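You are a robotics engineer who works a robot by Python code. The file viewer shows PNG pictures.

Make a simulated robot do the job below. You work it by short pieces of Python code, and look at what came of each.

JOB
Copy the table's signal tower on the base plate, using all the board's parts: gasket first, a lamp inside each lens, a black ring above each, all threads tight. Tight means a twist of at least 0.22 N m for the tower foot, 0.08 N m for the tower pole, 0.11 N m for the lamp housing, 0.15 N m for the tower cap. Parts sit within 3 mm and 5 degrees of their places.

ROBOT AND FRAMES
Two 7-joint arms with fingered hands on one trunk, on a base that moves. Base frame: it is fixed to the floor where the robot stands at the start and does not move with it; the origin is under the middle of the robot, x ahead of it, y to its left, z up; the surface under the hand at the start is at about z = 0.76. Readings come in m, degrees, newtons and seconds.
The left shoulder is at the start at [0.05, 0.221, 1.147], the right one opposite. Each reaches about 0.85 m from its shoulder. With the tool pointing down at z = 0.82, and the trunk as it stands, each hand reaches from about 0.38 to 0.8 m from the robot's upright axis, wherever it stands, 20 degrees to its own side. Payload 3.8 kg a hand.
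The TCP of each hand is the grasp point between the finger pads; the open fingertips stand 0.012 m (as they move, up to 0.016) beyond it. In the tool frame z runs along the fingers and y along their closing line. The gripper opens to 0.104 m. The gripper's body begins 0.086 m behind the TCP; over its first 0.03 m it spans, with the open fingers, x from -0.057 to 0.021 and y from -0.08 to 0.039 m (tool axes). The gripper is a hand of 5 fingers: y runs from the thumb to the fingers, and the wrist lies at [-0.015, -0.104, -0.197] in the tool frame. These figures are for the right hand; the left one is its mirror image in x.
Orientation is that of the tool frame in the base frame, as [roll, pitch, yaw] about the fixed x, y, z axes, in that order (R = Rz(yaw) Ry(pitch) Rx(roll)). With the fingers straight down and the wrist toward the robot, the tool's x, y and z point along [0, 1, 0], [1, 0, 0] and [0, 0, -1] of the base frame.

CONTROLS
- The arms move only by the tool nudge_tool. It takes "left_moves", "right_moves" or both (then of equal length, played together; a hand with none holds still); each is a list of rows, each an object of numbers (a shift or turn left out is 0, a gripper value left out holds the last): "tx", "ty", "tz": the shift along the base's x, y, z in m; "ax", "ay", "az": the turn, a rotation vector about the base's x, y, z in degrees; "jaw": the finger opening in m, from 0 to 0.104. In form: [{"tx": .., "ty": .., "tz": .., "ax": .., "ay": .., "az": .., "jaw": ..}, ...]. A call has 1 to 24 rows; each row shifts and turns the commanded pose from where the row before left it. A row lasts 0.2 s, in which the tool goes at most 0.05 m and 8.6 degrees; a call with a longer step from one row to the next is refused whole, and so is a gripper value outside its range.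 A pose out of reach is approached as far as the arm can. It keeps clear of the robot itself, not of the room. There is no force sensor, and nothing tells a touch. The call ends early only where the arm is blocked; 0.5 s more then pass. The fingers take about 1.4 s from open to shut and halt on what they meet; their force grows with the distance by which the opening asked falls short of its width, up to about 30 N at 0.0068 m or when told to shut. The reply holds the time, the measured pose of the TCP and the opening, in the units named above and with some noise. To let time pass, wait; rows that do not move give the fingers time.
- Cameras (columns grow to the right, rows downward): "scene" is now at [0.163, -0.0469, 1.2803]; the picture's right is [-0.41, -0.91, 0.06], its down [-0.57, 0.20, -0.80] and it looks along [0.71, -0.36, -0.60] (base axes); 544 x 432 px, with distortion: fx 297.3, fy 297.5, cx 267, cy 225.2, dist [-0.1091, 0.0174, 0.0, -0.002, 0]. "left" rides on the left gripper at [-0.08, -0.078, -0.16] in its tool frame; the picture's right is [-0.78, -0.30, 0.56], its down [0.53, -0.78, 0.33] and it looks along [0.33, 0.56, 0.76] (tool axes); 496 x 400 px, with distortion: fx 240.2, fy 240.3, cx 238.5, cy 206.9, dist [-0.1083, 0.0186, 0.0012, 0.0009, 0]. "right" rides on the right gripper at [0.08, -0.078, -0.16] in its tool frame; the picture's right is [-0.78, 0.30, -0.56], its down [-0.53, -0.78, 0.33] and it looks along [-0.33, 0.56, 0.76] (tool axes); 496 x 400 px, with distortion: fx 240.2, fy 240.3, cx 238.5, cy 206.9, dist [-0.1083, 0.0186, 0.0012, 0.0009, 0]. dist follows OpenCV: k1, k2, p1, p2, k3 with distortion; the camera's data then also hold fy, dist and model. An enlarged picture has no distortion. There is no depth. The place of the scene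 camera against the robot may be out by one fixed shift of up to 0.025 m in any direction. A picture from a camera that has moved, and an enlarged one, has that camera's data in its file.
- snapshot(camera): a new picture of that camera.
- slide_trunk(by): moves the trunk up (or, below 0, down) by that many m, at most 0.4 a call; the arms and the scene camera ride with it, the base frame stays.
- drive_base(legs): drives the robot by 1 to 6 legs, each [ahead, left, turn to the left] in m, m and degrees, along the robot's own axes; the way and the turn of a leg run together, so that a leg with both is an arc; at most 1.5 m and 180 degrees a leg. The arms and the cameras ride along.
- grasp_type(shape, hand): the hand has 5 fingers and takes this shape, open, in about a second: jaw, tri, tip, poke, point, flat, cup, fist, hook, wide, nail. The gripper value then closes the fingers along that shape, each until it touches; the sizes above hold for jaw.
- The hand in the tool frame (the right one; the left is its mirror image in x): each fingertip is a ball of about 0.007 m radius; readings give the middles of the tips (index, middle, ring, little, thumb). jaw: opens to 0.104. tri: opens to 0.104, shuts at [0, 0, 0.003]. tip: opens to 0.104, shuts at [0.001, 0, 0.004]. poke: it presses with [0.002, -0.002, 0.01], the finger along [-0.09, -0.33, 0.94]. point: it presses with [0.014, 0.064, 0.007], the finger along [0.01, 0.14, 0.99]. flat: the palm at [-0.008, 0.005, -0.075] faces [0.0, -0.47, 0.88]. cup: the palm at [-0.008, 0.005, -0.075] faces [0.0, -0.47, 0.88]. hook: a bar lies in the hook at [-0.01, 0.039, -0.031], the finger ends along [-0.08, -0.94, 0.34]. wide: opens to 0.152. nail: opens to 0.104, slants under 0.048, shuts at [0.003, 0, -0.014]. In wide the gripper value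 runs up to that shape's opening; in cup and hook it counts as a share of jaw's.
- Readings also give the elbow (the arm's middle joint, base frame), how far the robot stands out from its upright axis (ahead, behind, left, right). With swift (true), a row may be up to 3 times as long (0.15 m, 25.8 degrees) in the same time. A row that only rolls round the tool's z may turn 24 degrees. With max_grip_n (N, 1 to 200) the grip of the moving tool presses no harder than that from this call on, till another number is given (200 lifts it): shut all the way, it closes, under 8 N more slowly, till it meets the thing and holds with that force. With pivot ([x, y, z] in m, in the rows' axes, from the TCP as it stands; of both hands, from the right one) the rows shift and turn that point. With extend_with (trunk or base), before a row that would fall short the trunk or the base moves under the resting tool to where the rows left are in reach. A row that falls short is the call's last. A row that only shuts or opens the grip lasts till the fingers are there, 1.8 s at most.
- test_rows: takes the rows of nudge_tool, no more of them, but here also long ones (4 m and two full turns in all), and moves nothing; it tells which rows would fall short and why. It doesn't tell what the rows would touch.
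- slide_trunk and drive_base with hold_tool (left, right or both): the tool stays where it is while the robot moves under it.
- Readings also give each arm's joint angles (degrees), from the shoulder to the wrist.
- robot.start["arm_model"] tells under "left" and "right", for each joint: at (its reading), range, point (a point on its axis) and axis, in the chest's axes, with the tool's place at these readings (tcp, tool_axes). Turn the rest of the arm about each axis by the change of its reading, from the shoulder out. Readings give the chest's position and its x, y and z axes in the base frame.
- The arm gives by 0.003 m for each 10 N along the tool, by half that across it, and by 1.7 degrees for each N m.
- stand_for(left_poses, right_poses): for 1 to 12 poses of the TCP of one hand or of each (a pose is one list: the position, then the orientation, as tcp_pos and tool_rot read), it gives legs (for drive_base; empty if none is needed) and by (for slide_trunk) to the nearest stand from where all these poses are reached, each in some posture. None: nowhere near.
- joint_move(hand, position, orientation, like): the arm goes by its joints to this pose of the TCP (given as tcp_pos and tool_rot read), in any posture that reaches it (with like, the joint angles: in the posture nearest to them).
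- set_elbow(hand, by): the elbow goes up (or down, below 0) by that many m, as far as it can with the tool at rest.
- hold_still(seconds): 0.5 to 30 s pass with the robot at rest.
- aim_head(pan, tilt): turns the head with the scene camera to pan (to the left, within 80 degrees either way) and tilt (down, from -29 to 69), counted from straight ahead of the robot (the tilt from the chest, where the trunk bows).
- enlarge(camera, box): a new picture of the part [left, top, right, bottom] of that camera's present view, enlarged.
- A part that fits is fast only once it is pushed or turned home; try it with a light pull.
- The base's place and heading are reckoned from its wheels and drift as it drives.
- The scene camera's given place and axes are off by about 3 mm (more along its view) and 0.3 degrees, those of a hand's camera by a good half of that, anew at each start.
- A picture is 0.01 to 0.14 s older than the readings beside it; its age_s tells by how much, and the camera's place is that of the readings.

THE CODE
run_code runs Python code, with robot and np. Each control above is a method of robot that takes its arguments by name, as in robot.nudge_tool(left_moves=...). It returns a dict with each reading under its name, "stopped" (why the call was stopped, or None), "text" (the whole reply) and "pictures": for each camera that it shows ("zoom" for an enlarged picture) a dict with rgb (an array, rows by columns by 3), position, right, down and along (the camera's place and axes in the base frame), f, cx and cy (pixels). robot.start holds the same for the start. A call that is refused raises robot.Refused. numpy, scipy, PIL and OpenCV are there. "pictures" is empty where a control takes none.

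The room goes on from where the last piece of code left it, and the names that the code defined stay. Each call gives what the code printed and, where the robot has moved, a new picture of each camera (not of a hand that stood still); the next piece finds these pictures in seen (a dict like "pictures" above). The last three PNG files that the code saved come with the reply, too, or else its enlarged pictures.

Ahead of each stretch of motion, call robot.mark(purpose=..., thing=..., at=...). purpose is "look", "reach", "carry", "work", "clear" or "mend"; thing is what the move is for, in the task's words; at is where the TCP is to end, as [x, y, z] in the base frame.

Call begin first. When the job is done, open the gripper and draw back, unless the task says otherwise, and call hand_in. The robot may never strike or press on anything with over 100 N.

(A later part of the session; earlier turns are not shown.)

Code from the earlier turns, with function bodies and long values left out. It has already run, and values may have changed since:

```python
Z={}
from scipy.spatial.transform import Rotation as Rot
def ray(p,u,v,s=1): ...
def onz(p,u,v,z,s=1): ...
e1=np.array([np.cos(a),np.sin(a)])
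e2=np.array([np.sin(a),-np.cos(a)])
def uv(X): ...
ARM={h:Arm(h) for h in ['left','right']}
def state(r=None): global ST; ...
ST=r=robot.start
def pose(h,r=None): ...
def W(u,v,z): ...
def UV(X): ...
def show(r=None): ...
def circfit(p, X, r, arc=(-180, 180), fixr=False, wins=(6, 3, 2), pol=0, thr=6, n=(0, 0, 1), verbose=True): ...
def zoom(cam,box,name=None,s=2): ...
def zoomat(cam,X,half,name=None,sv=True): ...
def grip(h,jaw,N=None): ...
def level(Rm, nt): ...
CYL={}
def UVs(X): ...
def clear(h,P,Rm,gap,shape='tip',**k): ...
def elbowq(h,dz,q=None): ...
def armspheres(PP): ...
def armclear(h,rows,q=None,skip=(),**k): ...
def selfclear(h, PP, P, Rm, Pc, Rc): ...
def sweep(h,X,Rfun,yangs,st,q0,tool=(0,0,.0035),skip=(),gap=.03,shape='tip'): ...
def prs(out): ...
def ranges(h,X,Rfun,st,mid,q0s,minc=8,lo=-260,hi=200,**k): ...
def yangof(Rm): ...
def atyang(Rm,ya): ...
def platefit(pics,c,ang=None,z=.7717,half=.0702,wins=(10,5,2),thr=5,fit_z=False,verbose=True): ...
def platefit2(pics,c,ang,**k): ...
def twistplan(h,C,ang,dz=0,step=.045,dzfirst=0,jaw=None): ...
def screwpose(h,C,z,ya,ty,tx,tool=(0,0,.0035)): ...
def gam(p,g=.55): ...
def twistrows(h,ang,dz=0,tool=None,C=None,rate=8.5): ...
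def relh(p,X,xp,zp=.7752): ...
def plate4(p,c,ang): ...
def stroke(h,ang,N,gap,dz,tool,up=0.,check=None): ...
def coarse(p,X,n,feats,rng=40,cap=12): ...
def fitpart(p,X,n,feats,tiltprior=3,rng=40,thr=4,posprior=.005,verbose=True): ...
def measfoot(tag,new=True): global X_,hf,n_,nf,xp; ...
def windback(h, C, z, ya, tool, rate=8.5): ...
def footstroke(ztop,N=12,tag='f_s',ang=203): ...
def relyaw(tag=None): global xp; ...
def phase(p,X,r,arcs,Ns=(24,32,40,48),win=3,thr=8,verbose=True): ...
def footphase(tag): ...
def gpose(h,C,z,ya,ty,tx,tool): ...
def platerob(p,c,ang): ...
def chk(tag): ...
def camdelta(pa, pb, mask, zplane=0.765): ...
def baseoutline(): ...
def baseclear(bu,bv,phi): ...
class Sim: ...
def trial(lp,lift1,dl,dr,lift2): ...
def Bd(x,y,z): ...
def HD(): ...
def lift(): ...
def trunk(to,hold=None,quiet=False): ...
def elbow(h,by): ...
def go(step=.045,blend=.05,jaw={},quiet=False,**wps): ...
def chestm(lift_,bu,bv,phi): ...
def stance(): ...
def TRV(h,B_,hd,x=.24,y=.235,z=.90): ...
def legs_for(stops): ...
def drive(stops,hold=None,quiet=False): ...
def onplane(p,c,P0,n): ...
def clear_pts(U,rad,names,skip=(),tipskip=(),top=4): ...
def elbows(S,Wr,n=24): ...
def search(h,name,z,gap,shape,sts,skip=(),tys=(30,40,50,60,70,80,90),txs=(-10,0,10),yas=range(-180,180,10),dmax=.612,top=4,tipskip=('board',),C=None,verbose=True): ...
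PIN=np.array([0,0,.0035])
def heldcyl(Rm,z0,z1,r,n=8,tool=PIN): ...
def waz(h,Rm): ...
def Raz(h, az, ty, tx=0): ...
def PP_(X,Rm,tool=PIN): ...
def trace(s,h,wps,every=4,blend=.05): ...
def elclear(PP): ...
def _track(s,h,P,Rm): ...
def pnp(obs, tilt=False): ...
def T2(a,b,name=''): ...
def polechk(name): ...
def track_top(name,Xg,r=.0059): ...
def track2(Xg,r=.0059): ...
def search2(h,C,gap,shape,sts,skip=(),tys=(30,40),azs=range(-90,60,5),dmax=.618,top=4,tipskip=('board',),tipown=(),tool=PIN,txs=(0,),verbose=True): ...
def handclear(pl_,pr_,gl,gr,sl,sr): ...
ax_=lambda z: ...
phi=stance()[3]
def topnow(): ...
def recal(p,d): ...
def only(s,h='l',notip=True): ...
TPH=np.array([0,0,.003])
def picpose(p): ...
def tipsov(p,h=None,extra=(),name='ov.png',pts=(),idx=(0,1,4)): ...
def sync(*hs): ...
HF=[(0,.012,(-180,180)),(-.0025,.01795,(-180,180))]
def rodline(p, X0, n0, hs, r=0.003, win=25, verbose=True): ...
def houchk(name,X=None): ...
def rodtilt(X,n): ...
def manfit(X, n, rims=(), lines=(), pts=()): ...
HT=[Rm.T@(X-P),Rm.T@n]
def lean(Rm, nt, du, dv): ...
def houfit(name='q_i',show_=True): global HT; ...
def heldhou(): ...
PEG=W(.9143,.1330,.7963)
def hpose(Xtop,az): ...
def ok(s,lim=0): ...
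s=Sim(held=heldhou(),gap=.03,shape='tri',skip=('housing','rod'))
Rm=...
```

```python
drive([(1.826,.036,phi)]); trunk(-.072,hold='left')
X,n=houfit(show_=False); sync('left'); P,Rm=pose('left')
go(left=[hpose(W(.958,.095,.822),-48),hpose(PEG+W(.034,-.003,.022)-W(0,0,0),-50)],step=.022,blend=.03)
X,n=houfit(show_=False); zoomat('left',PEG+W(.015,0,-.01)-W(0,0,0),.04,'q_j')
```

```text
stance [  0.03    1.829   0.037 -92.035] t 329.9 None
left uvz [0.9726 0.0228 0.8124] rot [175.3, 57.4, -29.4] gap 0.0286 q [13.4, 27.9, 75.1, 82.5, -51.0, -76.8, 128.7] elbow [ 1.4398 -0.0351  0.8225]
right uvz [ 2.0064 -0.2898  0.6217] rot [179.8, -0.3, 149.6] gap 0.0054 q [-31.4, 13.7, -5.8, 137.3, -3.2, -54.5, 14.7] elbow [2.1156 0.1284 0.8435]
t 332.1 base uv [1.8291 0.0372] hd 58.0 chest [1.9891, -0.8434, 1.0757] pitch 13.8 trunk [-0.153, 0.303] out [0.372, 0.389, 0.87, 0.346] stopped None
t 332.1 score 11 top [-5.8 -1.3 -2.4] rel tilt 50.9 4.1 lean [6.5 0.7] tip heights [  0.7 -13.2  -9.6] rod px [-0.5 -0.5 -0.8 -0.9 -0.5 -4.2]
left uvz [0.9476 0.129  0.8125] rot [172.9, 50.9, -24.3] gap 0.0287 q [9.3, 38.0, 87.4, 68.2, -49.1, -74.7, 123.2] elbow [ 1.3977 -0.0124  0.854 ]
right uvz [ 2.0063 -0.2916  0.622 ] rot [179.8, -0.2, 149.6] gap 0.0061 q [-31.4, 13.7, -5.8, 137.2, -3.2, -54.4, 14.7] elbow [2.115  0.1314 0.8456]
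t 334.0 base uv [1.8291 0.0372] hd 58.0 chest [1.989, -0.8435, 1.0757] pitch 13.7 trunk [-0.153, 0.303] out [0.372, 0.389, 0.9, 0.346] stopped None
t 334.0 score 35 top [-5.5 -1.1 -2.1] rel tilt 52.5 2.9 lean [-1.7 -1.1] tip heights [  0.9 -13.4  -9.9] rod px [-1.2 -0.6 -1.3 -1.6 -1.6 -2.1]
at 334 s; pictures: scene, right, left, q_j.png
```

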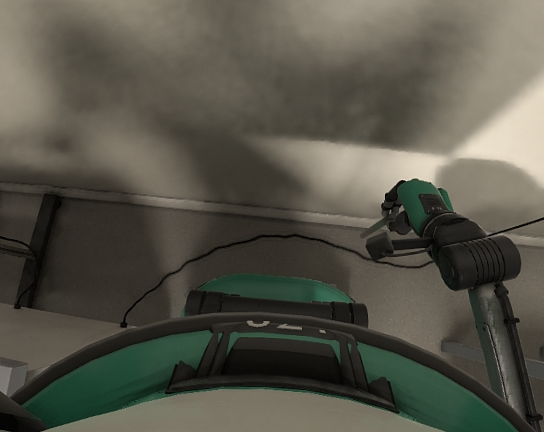

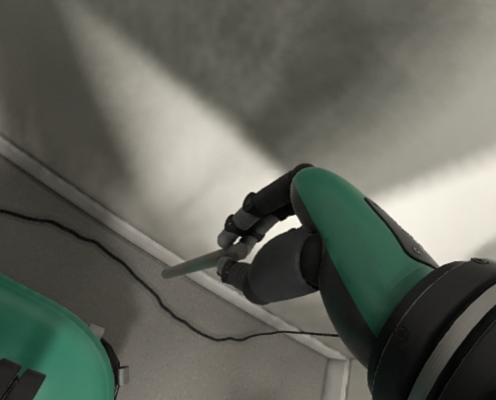

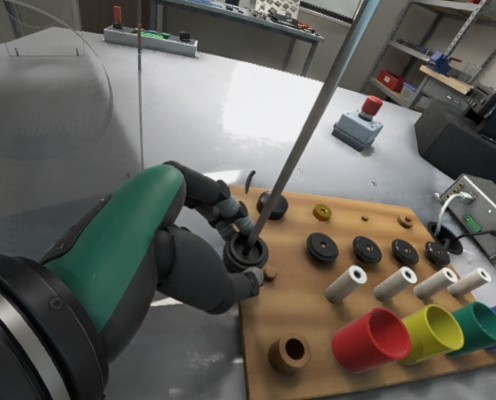

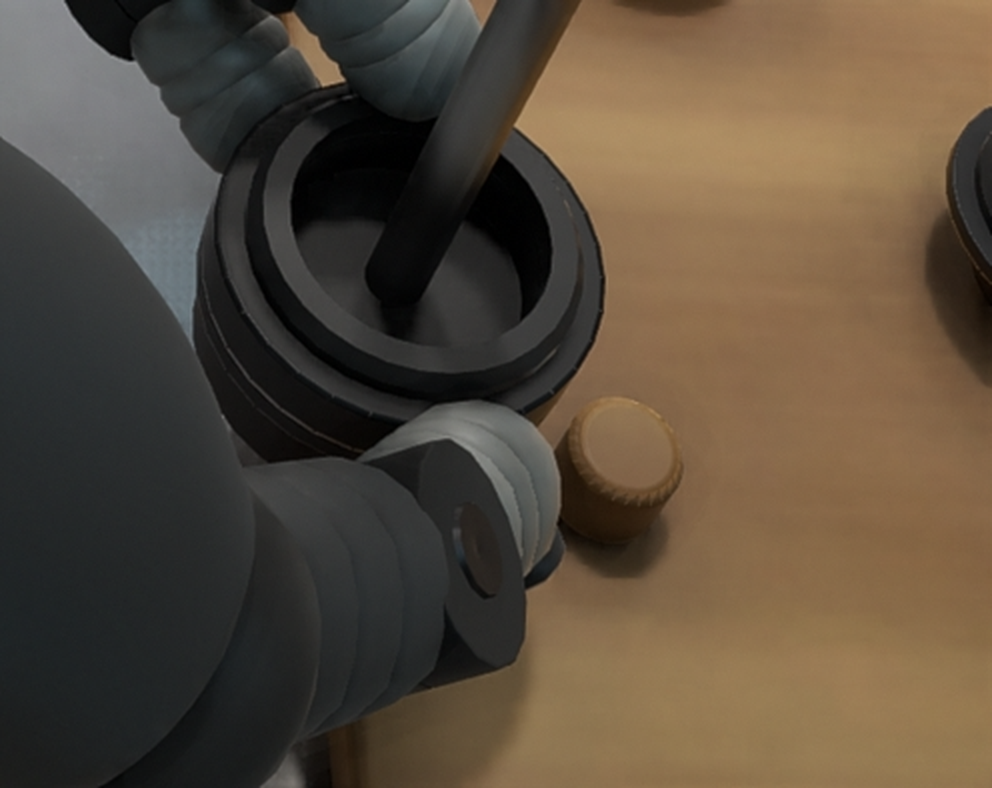

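```python
pw=zoom('left',[235,195,415,385],'q_k')
ref=Z['q_g']
FT={'sock':((543,686),.802,.0068),'ring4':((616,416),.7895,.004),'lamp4':((687,484),.8175,.0085),'lamp3':((822,457),.8175,.0085),'ring3':((730,400),.7895,.004)}
D=[]
for k,(c,z,r_) in FT.items():
    A,ra=circfit(gam(ref,.7),onz(ref,*c,z,2),r_ if k not in('ring4','ring3') else .0145,wins=(3,2,2),verbose=False)
    B,rb=circfit(gam(pw,.7),A,ra,wins=(14,6,3,2),verbose=False); print(k,UV(A),UV(B),round(ra*2000,1),round(rb*2000,1)); D.append(B-A)
D=np.median(D,0); print('shift',D[:2]@e1,D[:2]@e2)
for z in (.781,.783,.785): print(z,UV(onz(Z['q_j'],627,444,z,2)))
for z in (.772,.774): 
    o,d=ray(Z['q_j'],605,543,2); Q=onz(Z['q_j'],605,543,z,2); print('base',z,UV(Q+np.r_[d[:2]/np.linalg.norm(d[:2]),0]*.0063))
```

```text
sock [0.913  0.0623 0.802 ] [0.9146 0.0586 0.802 ] 14.0 13.9
ring4 [0.8502 0.1646 0.7895] [0.8541 0.1584 0.7895] 30.3 35.7
lamp4 [0.8497 0.1136 0.8175] [0.851  0.1105 0.8175] 17.1 16.9
lamp3 [0.7902 0.1149 0.8175] [0.79   0.113  0.8175] 17.2 12.9
ring3 [0.7909 0.1654 0.7895] [0.7936 0.1611 0.7895] 29.9 31.3
shift 0.0015687787357410467 -0.0036135994631643904
0.781 [0.9137 0.13   0.781 ]
0.783 [0.9145 0.1289 0.783 ]
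0.785 [0.9154 0.1277 0.785 ]
base 0.772 [0.9101 0.1284 0.772 ]
base 0.774 [0.9109 0.1274 0.774 ]
at 334 s; pictures: q_k.png
```

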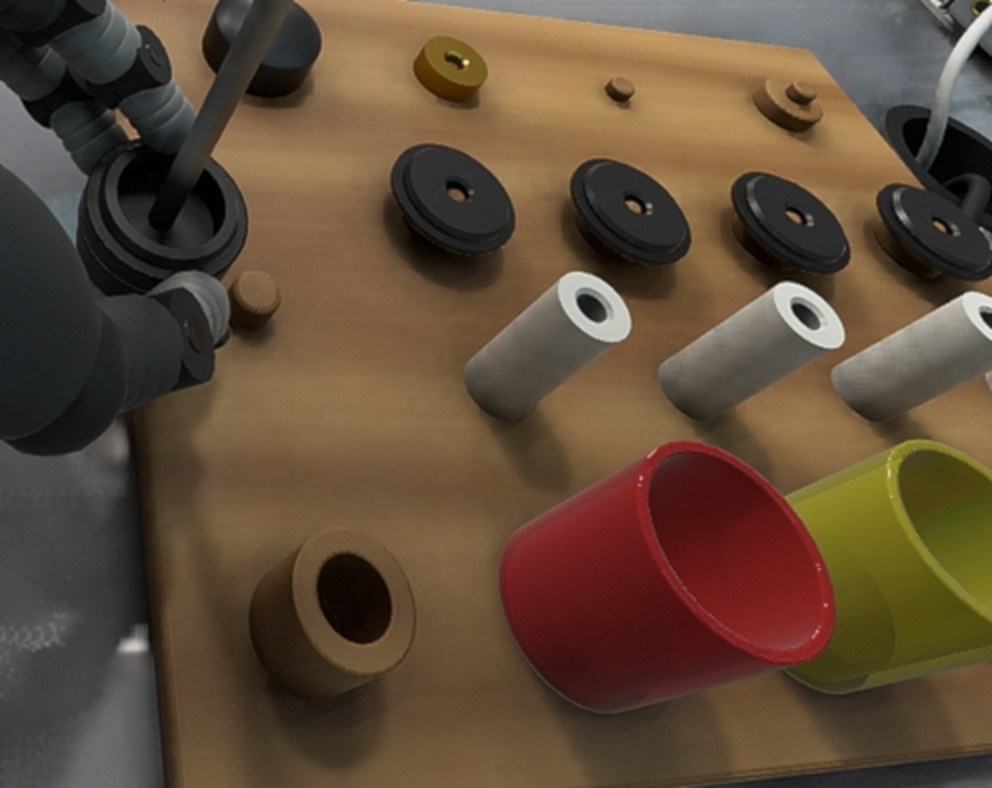

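```python
PEG=W(.915,.1286,.7963); sync('left'); P,Rm=pose('left')
go(left=[hpose(PEG+[0,0,.0145],-50)],step=.015,quiet=True)
X,n=houfit(show_=False); print('over peg: top',UV(X),'bottom',UV(X-n*.022))
sync('left'); P,Rm=pose('left')
go(left=[hpose(PEG+[0,0,.012],-50),hpose(PEG+[0,0,.0003],-50)],step=.004,blend=.002,quiet=True)
X,n=houfit(); print('top',UV(X),'bottom',UV(X-n*.022)); show()
```

```text
t 335.0 score 37 top [-6.3 -0.5 -1.7] rel tilt 54.3 6.3 lean [-1.   3.7] tip heights [  0.7 -12.7  -9.6] rod px [-1.7 -2.  -0.7 -0.9 -0.6 -0.8]
over peg: top [0.916  0.1325 0.8113] bottom [0.9164 0.131  0.7893]
t 337.7 score 47 top [-5.9 -0.4 -0.9] rel tilt 54.8 6.2 lean [-0.3  0.4] tip heights [  1.5 -11.8  -9.4] rod px [-0.6 -0.6 -0.6 -0.7 -0.7 -0.8]
top [0.9161 0.1276 0.7966] bottom [0.9162 0.1275 0.7746]
left uvz [0.9185 0.1293 0.7899] rot [169.9, 54.1, -26.5] gap 0.027 q [9.0, 43.6, 84.7, 53.1, -53.2, -68.8, 134.8] elbow [ 1.3797 -0.0158  0.8748]
right uvz [ 2.0063 -0.2915  0.6218] rot [179.9, -0.3, 149.6] gap 0.0045 q [-31.4, 13.7, -5.8, 137.1, -3.2, -54.4, 14.7] elbow [2.115  0.1314 0.8456]
t 337.7 base uv [1.8291 0.0372] hd 58.0 chest [1.9892, -0.8436, 1.0757] pitch 13.7 trunk [-0.153, 0.303] out [0.372, 0.389, 0.93, 0.346] stopped None
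at 338 s; pictures: scene, left, a.png
```

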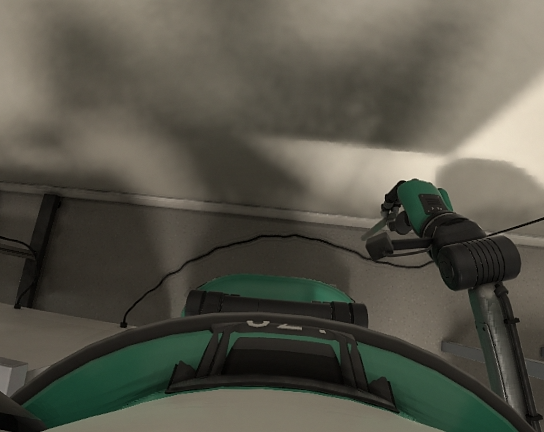

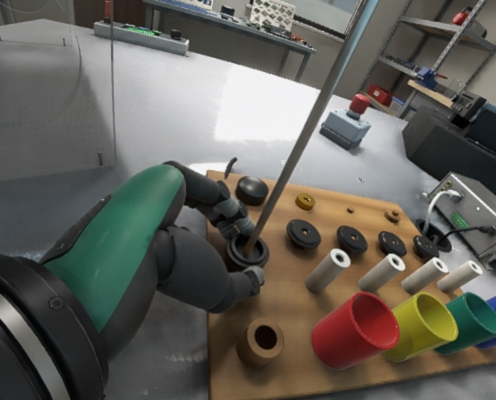

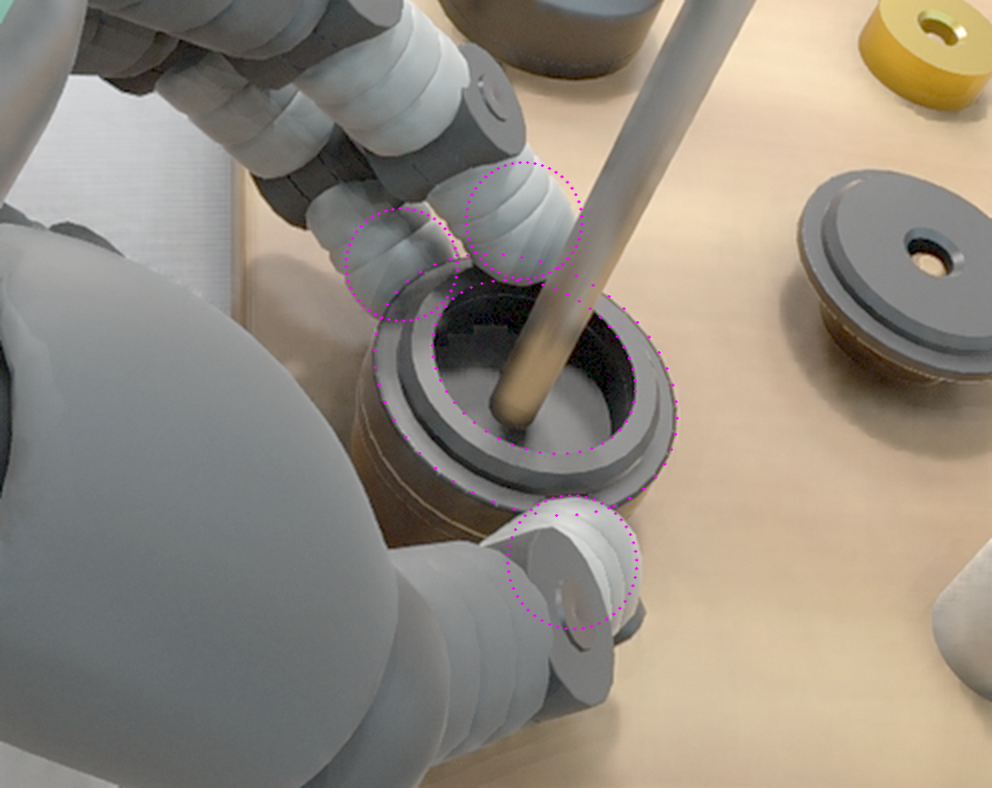

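```python
grip('left',.0455,7)
sync('left'); P,Rm=pose('left'); g=gam(zoomat('left',P,.045,'q_l',sv=False),.5)
X,n=fitpart(g,X,np.array([0,0,1.]),HF,tiltprior=2,rng=20)
R2=Raz('left',-53,30); TPH2=np.array([0,.0003,.003])
s=Sim(gap=.0455,shape='tri',skip=('housing',)); CYL['rod']=(*uv(X),.003,.772,1.012); CYL['polesock']=(.9146,.0586,.012,.772,.803); s.arms('re',left=[PP_(X-[0,0,.0098],R2,TPH2)])
if ok(only(s),2):
    go(left=[PP_(X-[0,0,.0098],R2,TPH2)],step=.03,quiet=True)
    sync('left'); P,Rm=pose('left'); HT=[Rm.T@(X-P),Rm.T@[0,0,1.]]; X,n=houfit(); print(UV(X),ST['left_fingertips'])
```

```text
left gap 0.0456 tips [[-0.0098, 0.0296, 0.0039], [0.0089, 0.0304, 0.0037], [-0.0001, -0.0307, 0.003]] None
axisfit [0.9158 0.1279 0.795 ] tilt(u,v) deg [-0.1  0.2] n 132 mad px 0.23
  err 0.0001 [(8.1, 'polesock', 'l', 'thumb', 're'), (48.1, 'cord', '', 'base', 're'), (164.8, 'screen', '', 'head', 're'), (192.1, 'wall', '', 'head', 're'), (219.3, 'self', 'l', '', 're')]
   left [ 11.  60.  93.  36. -42. -75. 110.] el uv [ 1.34 -0.02  0.94] body [0.07 0.49]
   right [-31.  14.  -6. 137.  -3. -54.  15.] el uv [2.12 0.13 0.84] body [-0.1  -0.29]
t 341.1 score 15 top [-5.7  1.9 -4.3] rel tilt 30.3 -0.2 lean [-0.1 -0.5] tip heights [ -5.2 -14.4  -9.1] rod px [-1.5 -0.8 -0.4 -0.3 -2.5 -0.5]
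[0.9147 0.1301 0.7956] [[-0.0098, 0.0296, 0.0039], [0.0089, 0.0304, 0.0037], [0.0248, -0.0068, -0.0546], [0.0354, -0.0083, -0.0621], [-0.0001, -0.0307, 0.003]]
at 341 s; pictures: scene, left, a.png
```

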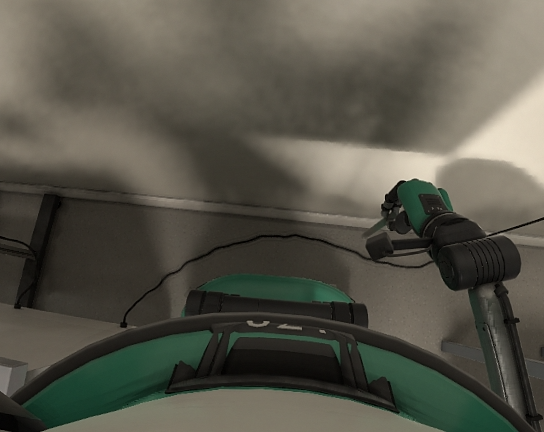

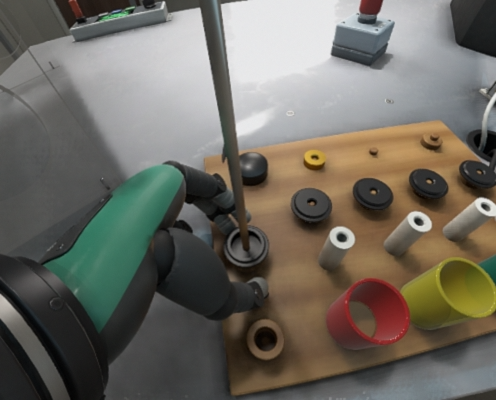

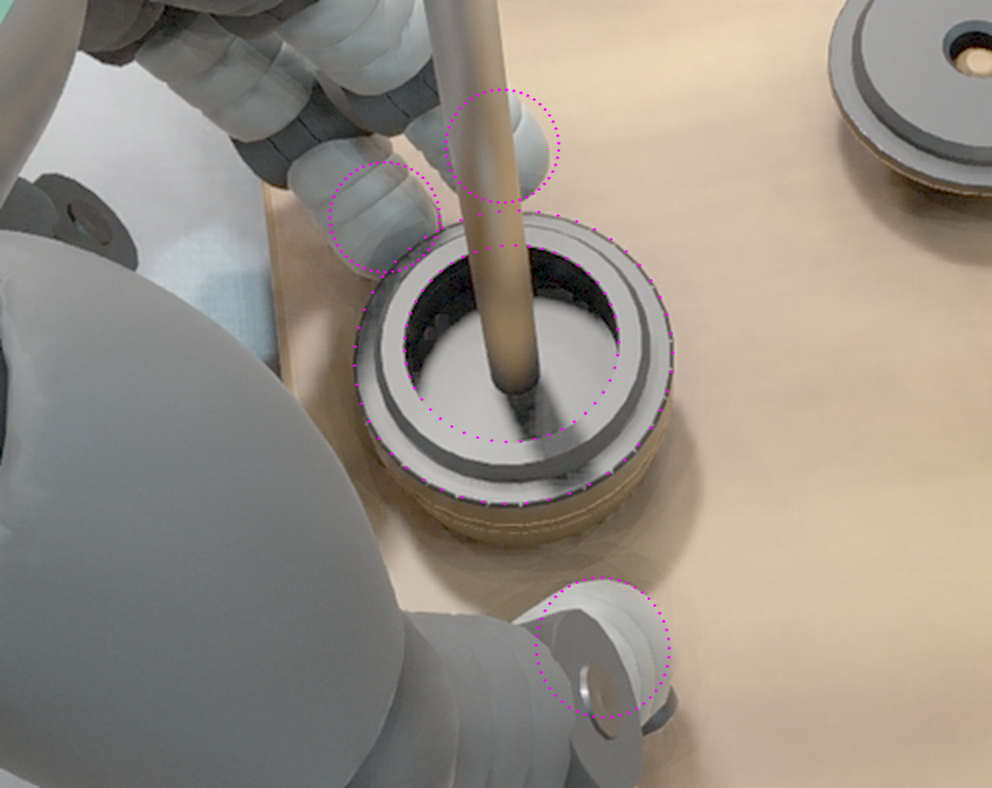

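```python
P,Rm=pose('left'); d=Rm[:,1]*.0028+[0,0,-.001]
r=robot.nudge_tool(left_moves=[dict(tx=float(d[0]),ty=float(d[1]),tz=float(d[2])),dict(jaw=0.)],max_grip_n=7); state(r)
HT[0]=HT[0]+[-.0005,-.003,-.0008]
X,n=houfit(show_=False)
sync('left'); P,Rm=pose('left'); R3=lean(Rm,HT[1],2,0)
robot.mark(purpose='carry',thing='lamp housing',at=W(.2447,.187,.97).tolist())
go(left=[PP_(P+Rm@TPH+[0,0,.005],R3,TPH)],step=.004,quiet=True)
for k in range(4):
    X,n=houfit(show_=(k==3))
    if k<3: state(robot.hold_still(seconds=1.5))
print(UV(X),ST['left_finger_gap'])
```

```text
t 342.4 score 21 top [-6.1 -1.1 -5.5] rel tilt 30.0 -0.2 lean [ 0.2 -0.6] tip heights [ -7.1 -16.   -9.9] rod px [-1.2  0.1  0.   0.2  0.2  0.5]
t 343.7 score 12 top [-6.1 -1.6 -5.3] rel tilt 33.0 -1.8 lean [-1.2 -1. ] tip heights [ -7.8 -16.9  -9.2] rod px [1.3 0.2 0.4 1.2 1.5 2.4]
t 345.2 score 10 top [-6.1 -1.6 -5.4] rel tilt 33.0 -1.9 lean [-1.2 -1.1] tip heights [ -7.8 -16.9  -9.2] rod px [ 1.5  0.1  0.4 -5.7  1.7  2.5]
t 346.7 score 9 top [-6.2 -1.4 -5.2] rel tilt 32.9 -1.3 lean [-1.  -0.5] tip heights [ -7.5 -16.6  -9.4] rod px [ 1.1  0.2  0.9 -4.7  1.5  2.7]
t 348.2 score 10 top [-6.2 -1.4 -5.2] rel tilt 32.9 -1.3 lean [-1.  -0.5] tip heights [ -7.5 -16.6  -9.3] rod px [ 1.   0.2  0.9 -3.8  1.5  2.5]
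[0.9139 0.1311 0.7996] 0.0298
at 348 s; pictures: scene, right, left, a.png
```

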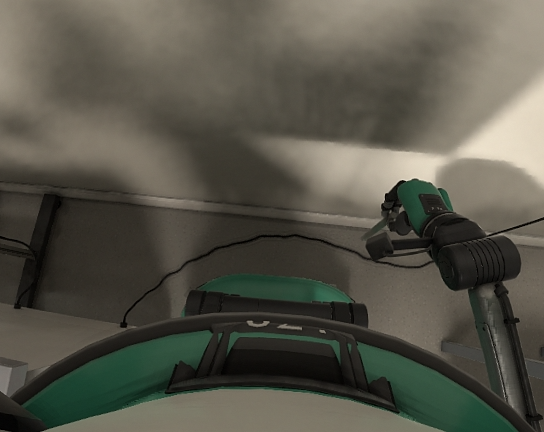

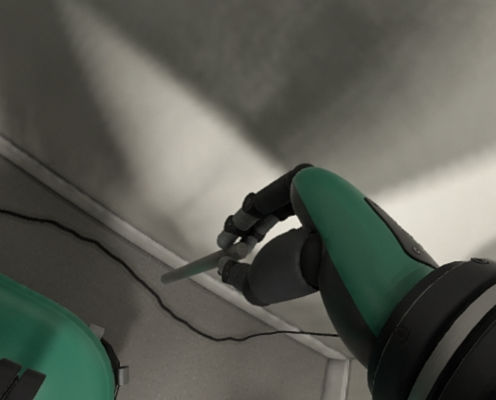

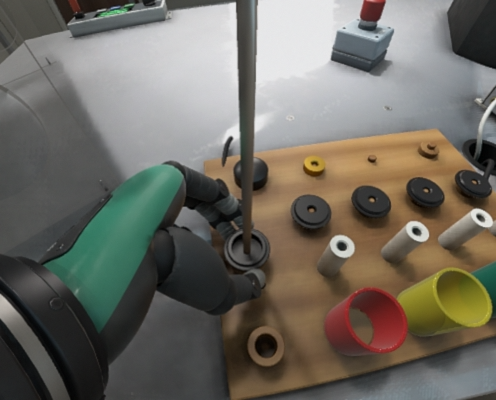

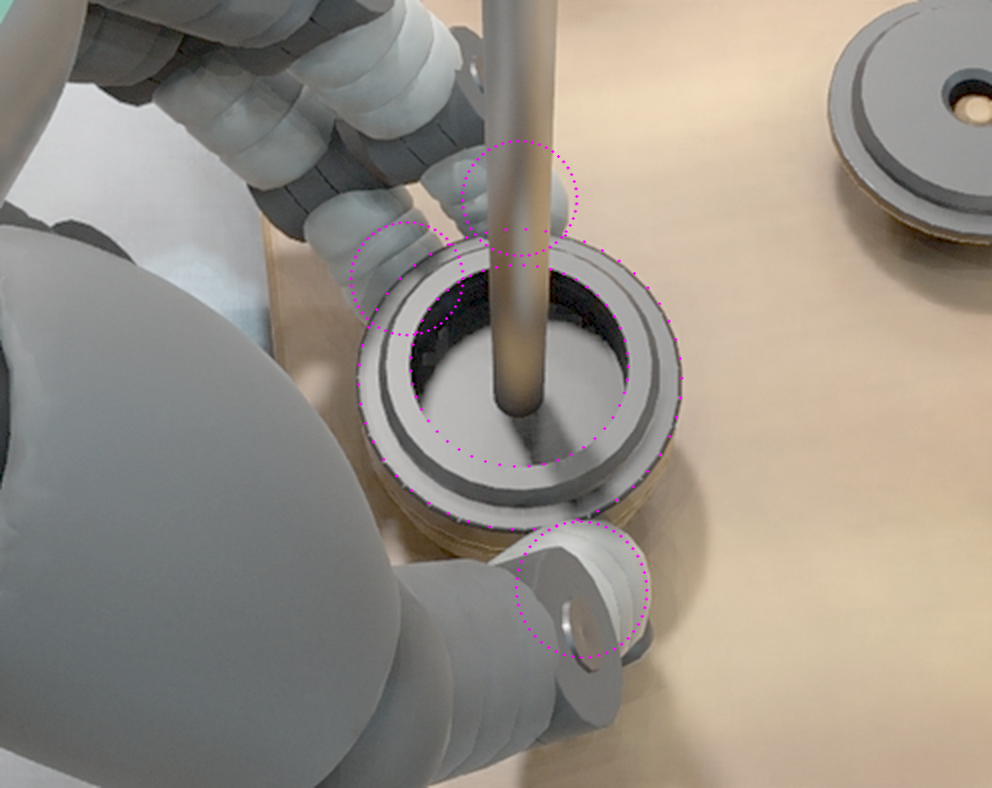

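```python
sync('left'); P,Rm=pose('left'); C0=P+Rm@TPH; R4=lean(Rm,HT[1],6,0)
WM=[PP_(C0+[0,0,.011],Rm,TPH),PP_(C0+W(.012,0,.013)-W(0,0,0),lean(Rm,HT[1],3,0),TPH),PP_(W(.955,.10,.808),lean(Rm,HT[1],4,0),TPH),PP_(W(.975,.06,.812),R4,TPH)]
s=Sim(held=heldhou(),gap=.03,shape='tri',skip=('housing','rod')); s.arms('m',blend=.015,left=WM)
if ok(only(s),2):
    go(left=WM,step=.018,blend=.015,quiet=True)
    for k in range(4):
        X,n=houfit(show_=(k==3))
        if k<3: state(robot.hold_still(seconds=1.5))
zoom('right',[135,195,290,320],'h_rz'); print(ST['right_finger_gap'],ST['right_fingertips'])
```

```text
err 0.0001 [(21.0, 'dash', 'l', 'fore', 'm'), (34.7, 'hood', 'l', 'held', 'm'), (46.5, 'screen', 'l', 'shoulder', 'm'), (48.1, 'cord', '', 'base', 'm'), (164.8, 'screen', '', 'head', 'm')]
   left [ 18.  38.  84.  77. -42. -87. 108.] el uv [ 1.4  -0.04  0.85] body [0.1  0.42]
   right [-31.  14.  -6. 137.  -3. -54.  15.] el uv [2.12 0.13 0.84] body [-0.1  -0.29]
t 350.5 score 12 top [-5.7 -1.7 -5.6] rel tilt 33.5 -3.3 lean [ 4.9 -2. ] tip heights [ -8.4 -17.6 -10.3] rod px [-2.8 -1.4 -2.2 -0.1 -2.1 -2.8]
t 352.0 score 10 top [-6.3 -1.4 -5.4] rel tilt 33.9 -2.1 lean [ 4.8 -0.7] tip heights [ -7.9 -17.2  -9.5] rod px [-3.2 -2.2 -2.5 -0.8 -3.8 -4.4]
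t 353.5 score 8 top [-6.2 -1.4 -5.4] rel tilt 33.9 -2.3 lean [ 4.7 -0.9] tip heights [ -7.9 -17.3  -9.3] rod px [-3.5 -2.3 -3.  -1.3 -4.5 -5.7]
t 355.0 score 8 top [-6.2 -1.4 -5.4] rel tilt 33.9 -2.2 lean [ 4.7 -0.8] tip heights [ -7.9 -17.3  -9.4] rod px [-3.2 -2.2 -2.8 -1.1 -4.  -5.2]
0.0065 [[0.0098, 0.008, 0.0028], [-0.0099, 0.0104, 0.0028], [-0.0243, -0.0032, -0.0643], [-0.0368, -0.0065, -0.0707], [-0.0012, -0.0128, 0.0033]]
at 355 s; pictures: scene, left, a.png, h_rz.png
```

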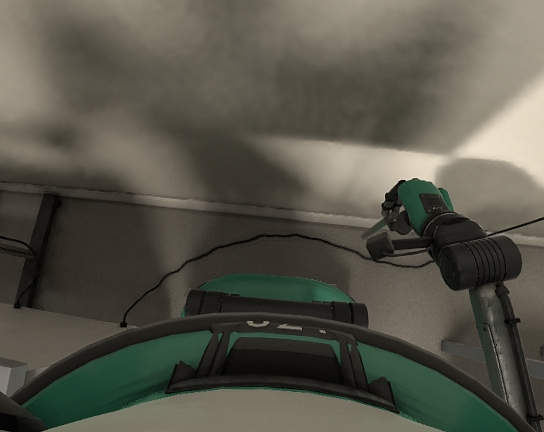

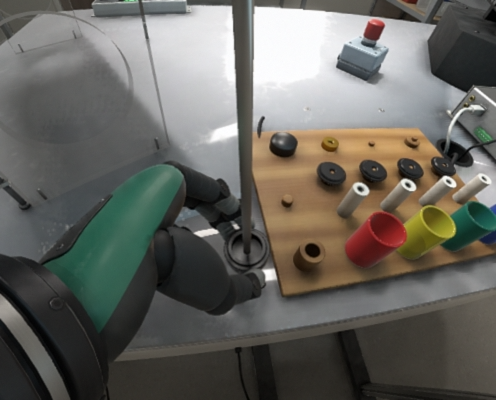

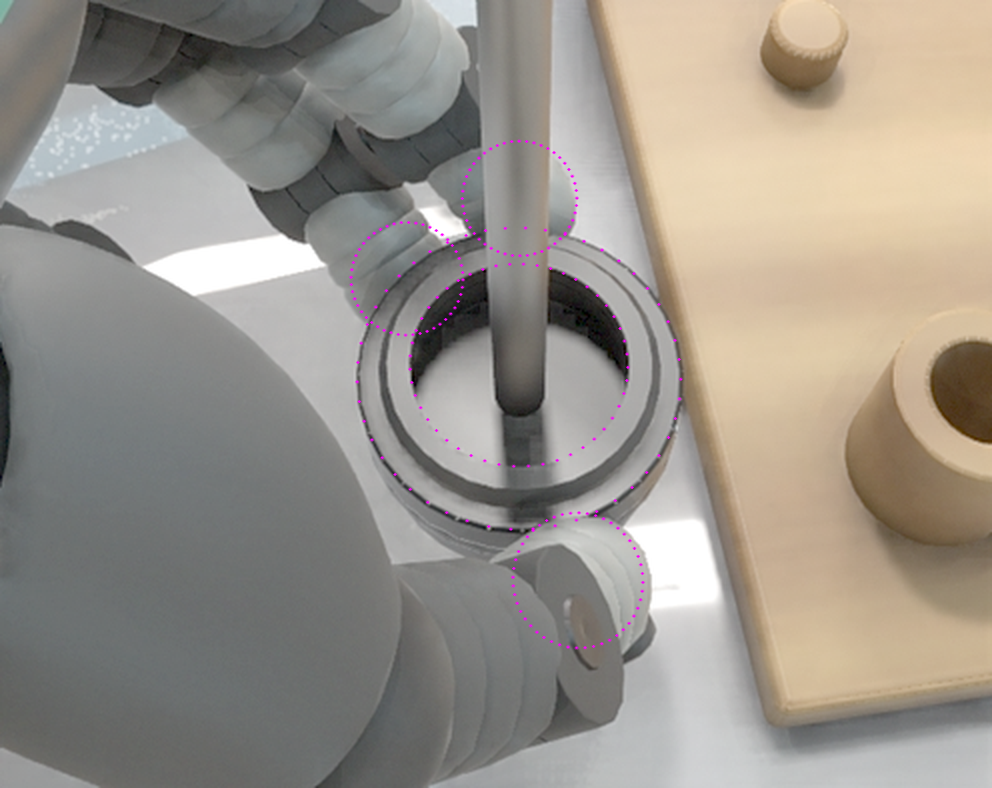

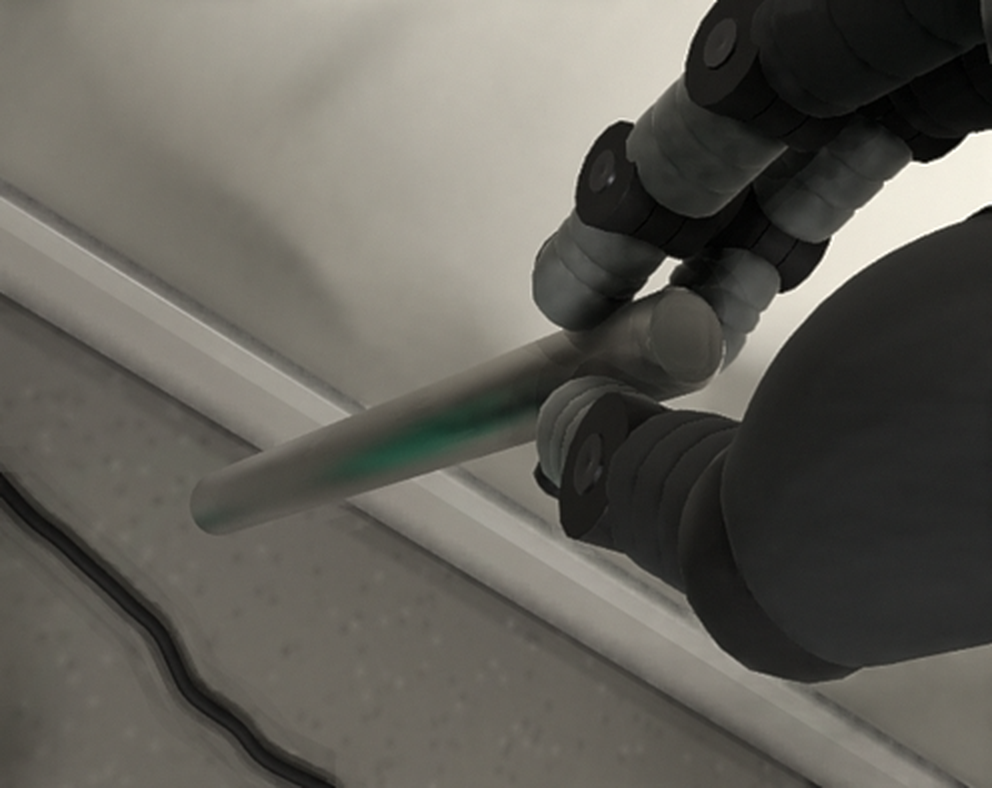

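```python
CYL.pop('rod'); CYL.pop('housing'); CYL['peg']=(.915,.1286,.0065,.772,.784)
AX=W(.2447,.187,0)
def strokes(h,st,q0,z,ty,tx,mid,tool=PIN,gap=.03,shape='tri',skip=(),minc=12,step=10,C=None):
    Pc,Rc=chestm(*st); C=np.r_[(AX if C is None else C)[:2],z]; res=[]
    def ev(az,q):
        P,Rm=PP_(C,Raz(h,az,ty,tx),tool); q,e=ARM[h].ik(Rc.T@(P-Pc),Rc.T@Rm,q,margin=1,it=100); PP=Pc+ARM[h].fk(q,True)[2]@Rc.T; Xa,rad,names=armspheres(PP)
        c=min(clear_pts(UVs(Xa),rad,names,skip=skip,top=1)[0],clear(h,P,Rm,gap,shape,skip=skip,top=1)[0]); return q,e,c,selfclear(h,PP,P,Rm,Pc,Rc),UV(PP[3])
    qm,e,c,sc,el=ev(mid,q0)
    if e>1e-3: return None
    for sg in (-1,1):
        q=qm; last=None; why=''
        for k in range(0,30):
            az=mid+sg*k*step; q2,e,c,sc,_=ev(az,q)
            if e>1e-3: why='ik';break
            if c[0]<minc: why=c[1]+'/'+c[2];break
            if sc<5: why='self';break
            if abs(q2-q).max()>30: why='jump';break
            last=az; q=q2
        res.append((last,why))
    return res,qm.round(0).tolist(),el.round(2).tolist()
q0=np.array([-10,15,0,100,0,-70,20.])
for lf in (.2,.1):
  for bu,bv,ph in [(-.33,.02,-20),(-.33,-.02,-20),(-.28,0,0),(-.30,-.05,0),(-.35,0,-35),(-.37,.08,-20),(-.37,-.02,-10),(-.28,-.06,15)]:
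    st=(lf,bu,bv,ph); print(st,baseclear(bu,bv,ph),strokes('right',st,q0,.96,0,0,-150))
```

```text
(0.2, -0.33, 0.02, -20) (62.7, 'cab', 'base') ([(-190, 'model/fore'), (-20, 'ik')], [12.0, 5.0, 4.0, 98.0, -25.0, -87.0, 50.0], [-0.15, 0.22, 1.08])
(0.2, -0.33, -0.02, -20) (62.7, 'cab', 'base') ([(-200, 'model/fore'), (-20, 'ik')], [10.0, 9.0, 8.0, 100.0, -21.0, -86.0, 47.0], [-0.16, 0.2, 1.07])
(0.2, -0.28, 0, 0) (48.9, 'cab', 'base') ([(None, 'self'), (None, 'self')], [16.0, -3.0, -11.0, 92.0, -27.0, -84.0, 47.0], [-0.16, 0.2, 1.08])
(0.2, -0.3, -0.05, 0) (67.0, 'wall', 'base') ([(-210, 'model/fore'), (-150, 'self')], [19.0, 1.0, -7.0, 89.0, -22.0, -81.0, 43.0], [-0.17, 0.17, 1.09])
(0.2, -0.35, 0, -35) (40.2, 'cab', 'base') ([(-190, 'model/fore'), (0, 'ik')], [-0.0, 13.0, 22.0, 107.0, -17.0, -88.0, 51.0], [-0.15, 0.22, 1.07])
(0.2, -0.37, 0.08, -20) (102.7, 'cab', 'base') ([(-190, 'model/fore'), (-80, 'ik')], [23.0, 1.0, 0.0, 84.0, -29.0, -85.0, 55.0], [-0.15, 0.24, 1.1])
(0.2, -0.37, -0.02, -10) (76.0, 'wall', 'base') ([(-200, 'model/fore'), (-90, 'ik')], [26.0, 4.0, -1.0, 79.0, -23.0, -80.0, 47.0], [-0.17, 0.19, 1.11])
(0.2, -0.28, -0.06, 15) (59.9, 'cab', 'base') ([(-210, 'model/fore'), (-90, 'ik')], [26.0, -7.0, -17.0, 78.0, -23.0, -77.0, 42.0], [-0.17, 0.15, 1.11])
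(0.1, -0.33, 0.02, -20) (62.7, 'cab', 'base') ([(-200, 'model/fore'), (0, 'ik')], [20.0, 10.0, 3.0, 110.0, -21.0, -104.0, 45.0], [-0.11, 0.23, 0.99])
(0.1, -0.33, -0.02, -20) (62.7, 'cab', 'base') ([(-200, 'model/fore'), (0, 'ik')], [17.0, 13.0, 7.0, 112.0, -17.0, -102.0, 43.0], [-0.11, 0.21, 0.99])
(0.1, -0.28, 0, 0) (48.9, 'cab', 'base') ([(-200, 'model/fore'), (-100, 'ik')], [25.0, -1.0, -13.0, 104.0, -25.0, -100.0, 42.0], [-0.12, 0.21, 0.99])
(0.1, -0.3, -0.05, 0) (67.0, 'wall', 'base') ([(-210, 'model/fore'), (-80, 'ik')], [27.0, 3.0, -8.0, 101.0, -19.0, -97.0, 39.0], [-0.13, 0.18, 1.0])
(0.1, -0.35, 0, -35) (40.2, 'cab', 'base') ([(-200, 'model/fore'), (10, 'ik')], [6.0, 19.0, 23.0, 118.0, -12.0, -105.0, 45.0], [-0.11, 0.23, 0.98])
(0.1, -0.37, 0.08, -20) (102.7, 'cab', 'base') ([(-190, 'model/fore'), (-50, 'ik')], [30.0, 5.0, -2.0, 96.0, -26.0, -101.0, 49.0], [-0.12, 0.25, 1.01])
(0.1, -0.37, -0.02, -10) (76.0, 'wall', 'base') ([(-200, 'model/fore'), (-60, 'ik')], [33.0, 7.0, -3.0, 92.0, -20.0, -95.0, 42.0], [-0.14, 0.2, 1.02])
(0.1, -0.28, -0.06, 15) (59.9, 'cab', 'base') ([(-210, 'model/fore'), (-90, 'ik')], [33.0, -6.0, -18.0, 91.0, -20.0, -93.0, 37.0], [-0.14, 0.16, 1.02])
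at 355 s; pictures: none, as the robot has not moved
```

```python
sync(); P,Rm=pose('left')
HR=(np.array([[0,0,t] for t in np.linspace(-.008,.167,8)]),np.full(8,.0065))
def held2(): d=heldhou(); d['right']=HR; return d
Rc0=lean(Rm,HT[1],4.5,0); 
def Rat(R0_,h,az): return Rot.from_euler('z',waz(h,R0_)-az,degrees=True).as_matrix()@R0_
phi=stance()[3]
WB=[PP_(W(1.04,-.05,.812),Rat(Rc0,'left',-36),TPH),PP_(W(1.21,-.16,.79),Rat(Rc0,'left',5),TPH),PP_(W(1.42,-.22,.74),Rat(Rc0,'left',52),TPH),PP_(Bd(.27,.22,.69),Rat(Rc0,'left',phi+178),TPH)]
s=Sim(held=held2(),gap=.03,shape='tri'); s.trunk('t1',.03,hold=('left',)); s.rep(4); s.arms('back',left=WB); s.rep(5)
s.trunk('t2',.2); s.arms('r',right=[PP_(s.B(.30,-.19,.955),Raz('right',phi+172,0))]); s.rep(4)
ROUTE_CA=[(1.90,.30,-92),(1.95,1.05,-100),(1.50,1.45,-180),(.05,1.45,-180),(-.335,1.12,-270+0),(-.335,.40,-270),(-.385,.12,-300),(-.34,0.0,-338)]
ROUTE_CA=[(1.90,.30,-92),(1.95,1.05,-100),(1.50,1.45,-180),(.05,1.45,-180),(-.335,1.12,-90),(-.335,.40,-90),(-.385,.12,-60),(-.34,0.0,-22)]
for i,w in enumerate(ROUTE_CA):
    ph=w[2]; ph=s.st[3]+(ph-s.st[3]+180)%360-180
    s.drive('d%d'%i,w[0],w[1],ph); s.worst.pop(('self','l'),0); s.worst.pop(('self','r'),0); print(w,sorted([(v[0],k[0],k[1],v[1]) for k,v in s.worst.items()])[:3]); s.worst={}
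```

```text
err 0.0001 [(21.6, 'screen', 'l', 'shoulder', 't1'), (37.1, 'polesock', 'l', 'held', 't1'), (37.8, 'self', 'r', '', 't1'), (38.8, 'table', 'l', 'tip', 't1')]
   left [ 14.  32.  81.  65. -47. -76. 122.] el uv [ 1.42 -0.02  0.95] body [0.07 0.4 ]
   right [-30.  14.  -7. 131.  -1. -57.  14.] el uv [2.12 0.13 0.93] body [-0.1  -0.29]
  err 0.0002 [(0.2, 'self', 'l', '', 'back'), (25.4, 'screen', 'l', 'shoulder', 'back'), (37.7, 'table', 'l', 'tip', 'back'), (38.2, 'self', 'r', '', 'back'), (45.8, 'board', 'l', 'held', 'back')]
   left [-51.   6.  -3. 125. -39. -26. 107.] el uv [1.59 0.23 1.  ] body [-0.19  0.25]
   right [-30.  14.  -7. 131.  -1. -57.  14.] el uv [2.12 0.13 0.93] body [-0.1  -0.29]
  err 0.0001 [(2.1, 'self', 'l', '', 't2'), (28.8, 'screen', 'l', 'shoulder', 't2'), (29.8, 'self', 'r', '', 'r'), (48.1, 'cord', '', 'base', 't2')]
   left [-50.   8.  -5. 122. -36. -30. 105.] el uv [1.58 0.24 1.15] body [-0.19  0.26]
   right [-33.  13.  -7. 140.  -2. -69.  15.] el uv [2.12 0.15 1.1 ] body [-0.12 -0.28]
(1.9, 0.3, -92) [(49.2, 'cab', '', 'base'), (73.7, 'screen', 'l', 'shoulder'), (94.6, 'audio', 'r', 'elbow')]
(1.95, 1.05, -100) [(61.6, 'dash', 'l', 'elbow'), (61.7, 'audio2', 'r', 'elbow'), (75.0, 'audio', 'r', 'elbow')]
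(1.5, 1.45, -180) [(4.7, 'cab', '', 'base'), (25.0, 'table', 'r', 'held'), (61.9, 'dash', 'r', 'palm')]
(0.05, 1.45, -180) [(202.0, 'cab', '', 'base'), (228.0, 'turn', 'r', 'elbow'), (255.2, 'dash', 'r', 'elbow')]
(-0.335, 1.12, -90) [(10.9, 'bench', 'l', 'palm'), (47.1, 'cab', '', 'base'), (84.3, 'bench', '', 'base')]
(-0.335, 0.4, -90) [(37.0, 'cab', '', 'base'), (37.8, 'bench', 'l', 'palm'), (94.8, 'model', 'r', 'fore')]
(-0.385, 0.12, -60) [(41.2, 'cab', '', 'base'), (55.5, 'screen', 'r', 'cam'), (82.7, 'table', 'r', 'held')]
(-0.34, 0.0, -22) [(25.0, 'table', 'r', 'held'), (46.5, 'screen', 'r', 'cam'), (48.4, 'cab', '', 'base')]
at 355 s; pictures: none, as the robot has not moved
```

```python
trunk(.03,hold='left',quiet=True)
X,n=houfit(show_=False); sync('left')
r=go(left=WB[:2]+[PP_(W(1.36,-.21,.76),Rat(Rc0,'left',40),TPH)],step=.034,blend=.06,quiet=True); X,n=houfit(show_=False)
r=go(left=[PP_(W(1.47,-.23,.73),Rat(Rc0,'left',62),TPH),PP_(Bd(.28,.215,.70),Rat(Rc0,'left',phi+176),TPH)],step=.034,blend=.06,quiet=True); X,n=houfit(show_=False)
trunk(.2,quiet=True); sync()
go(left=[PP_(Bd(.28,.205,.93),Rat(Rc0,'left',phi+176),TPH)],right=[PP_(Bd(.30,-.19,.957),Raz('right',phi+174,0))],step=.025)
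X,n=houfit(); zoom('right',[135,195,290,320],'h_rz')
```

```text
t 357.2 score 27 top [-5.6 -1.6 -6. ] rel tilt 30.3 -2.4 lean [ 8.3 -1.6] tip heights [ -8.3 -17.1  -9.5] rod px [-1.5 -0.3 -0.  -0.   0.1  0.2]
t 361.5 score 6 top [-7.2 -2.3 -7.6] rel tilt 32.5 -1.7 lean [0.2 5.6] tip heights [-10.  -19.3 -12. ] rod px [-0.2 -0.4 -0.6  1.   0.2 -0.4]
t 364.1 score 12 top [-6.4 -2.5 -7.5] rel tilt 31.9 -2.8 lean [-3.5  5.7] tip heights [ -9.3 -19.2 -11.1] rod px [-2.9 -0.6 -0.4 -0.6 -0.5 -0.6]
left uvz [ 1.6122 -0.2347  0.9335] rot [-176.2, 38.5, -151.6] gap 0.0287 q [-50.7, 18.8, -11.7, 135.4, -37.3, -47.6, 112.4] elbow [1.5242 0.2347 1.1581]
right uvz [ 2.0092 -0.2699  0.9601] rot [179.7, 0.1, 145.6] gap 0.0052 q [-33.1, 13.3, -6.7, 140.0, -3.4, -69.3, 17.6] elbow [2.1169 0.1484 1.0985]
t 368.1 base uv [1.8291 0.0372] hd 58.0 chest [1.9526, -0.9007, 1.3561] pitch 0.2 trunk [-0.425, 0.031] out [0.349, 0.389, 0.372, 0.342] stopped None
t 368.1 score 13 top [-6.5 -2.5 -7.1] rel tilt 33.0 -3.5 lean [-2.3  5. ] tip heights [-10.4 -19.3 -10.5] rod px [ 0.6 -1.1 -1.6 -0.1 -0.5 -0.3]
at 368 s; pictures: scene, right, left, a.png, h_rz.png
```

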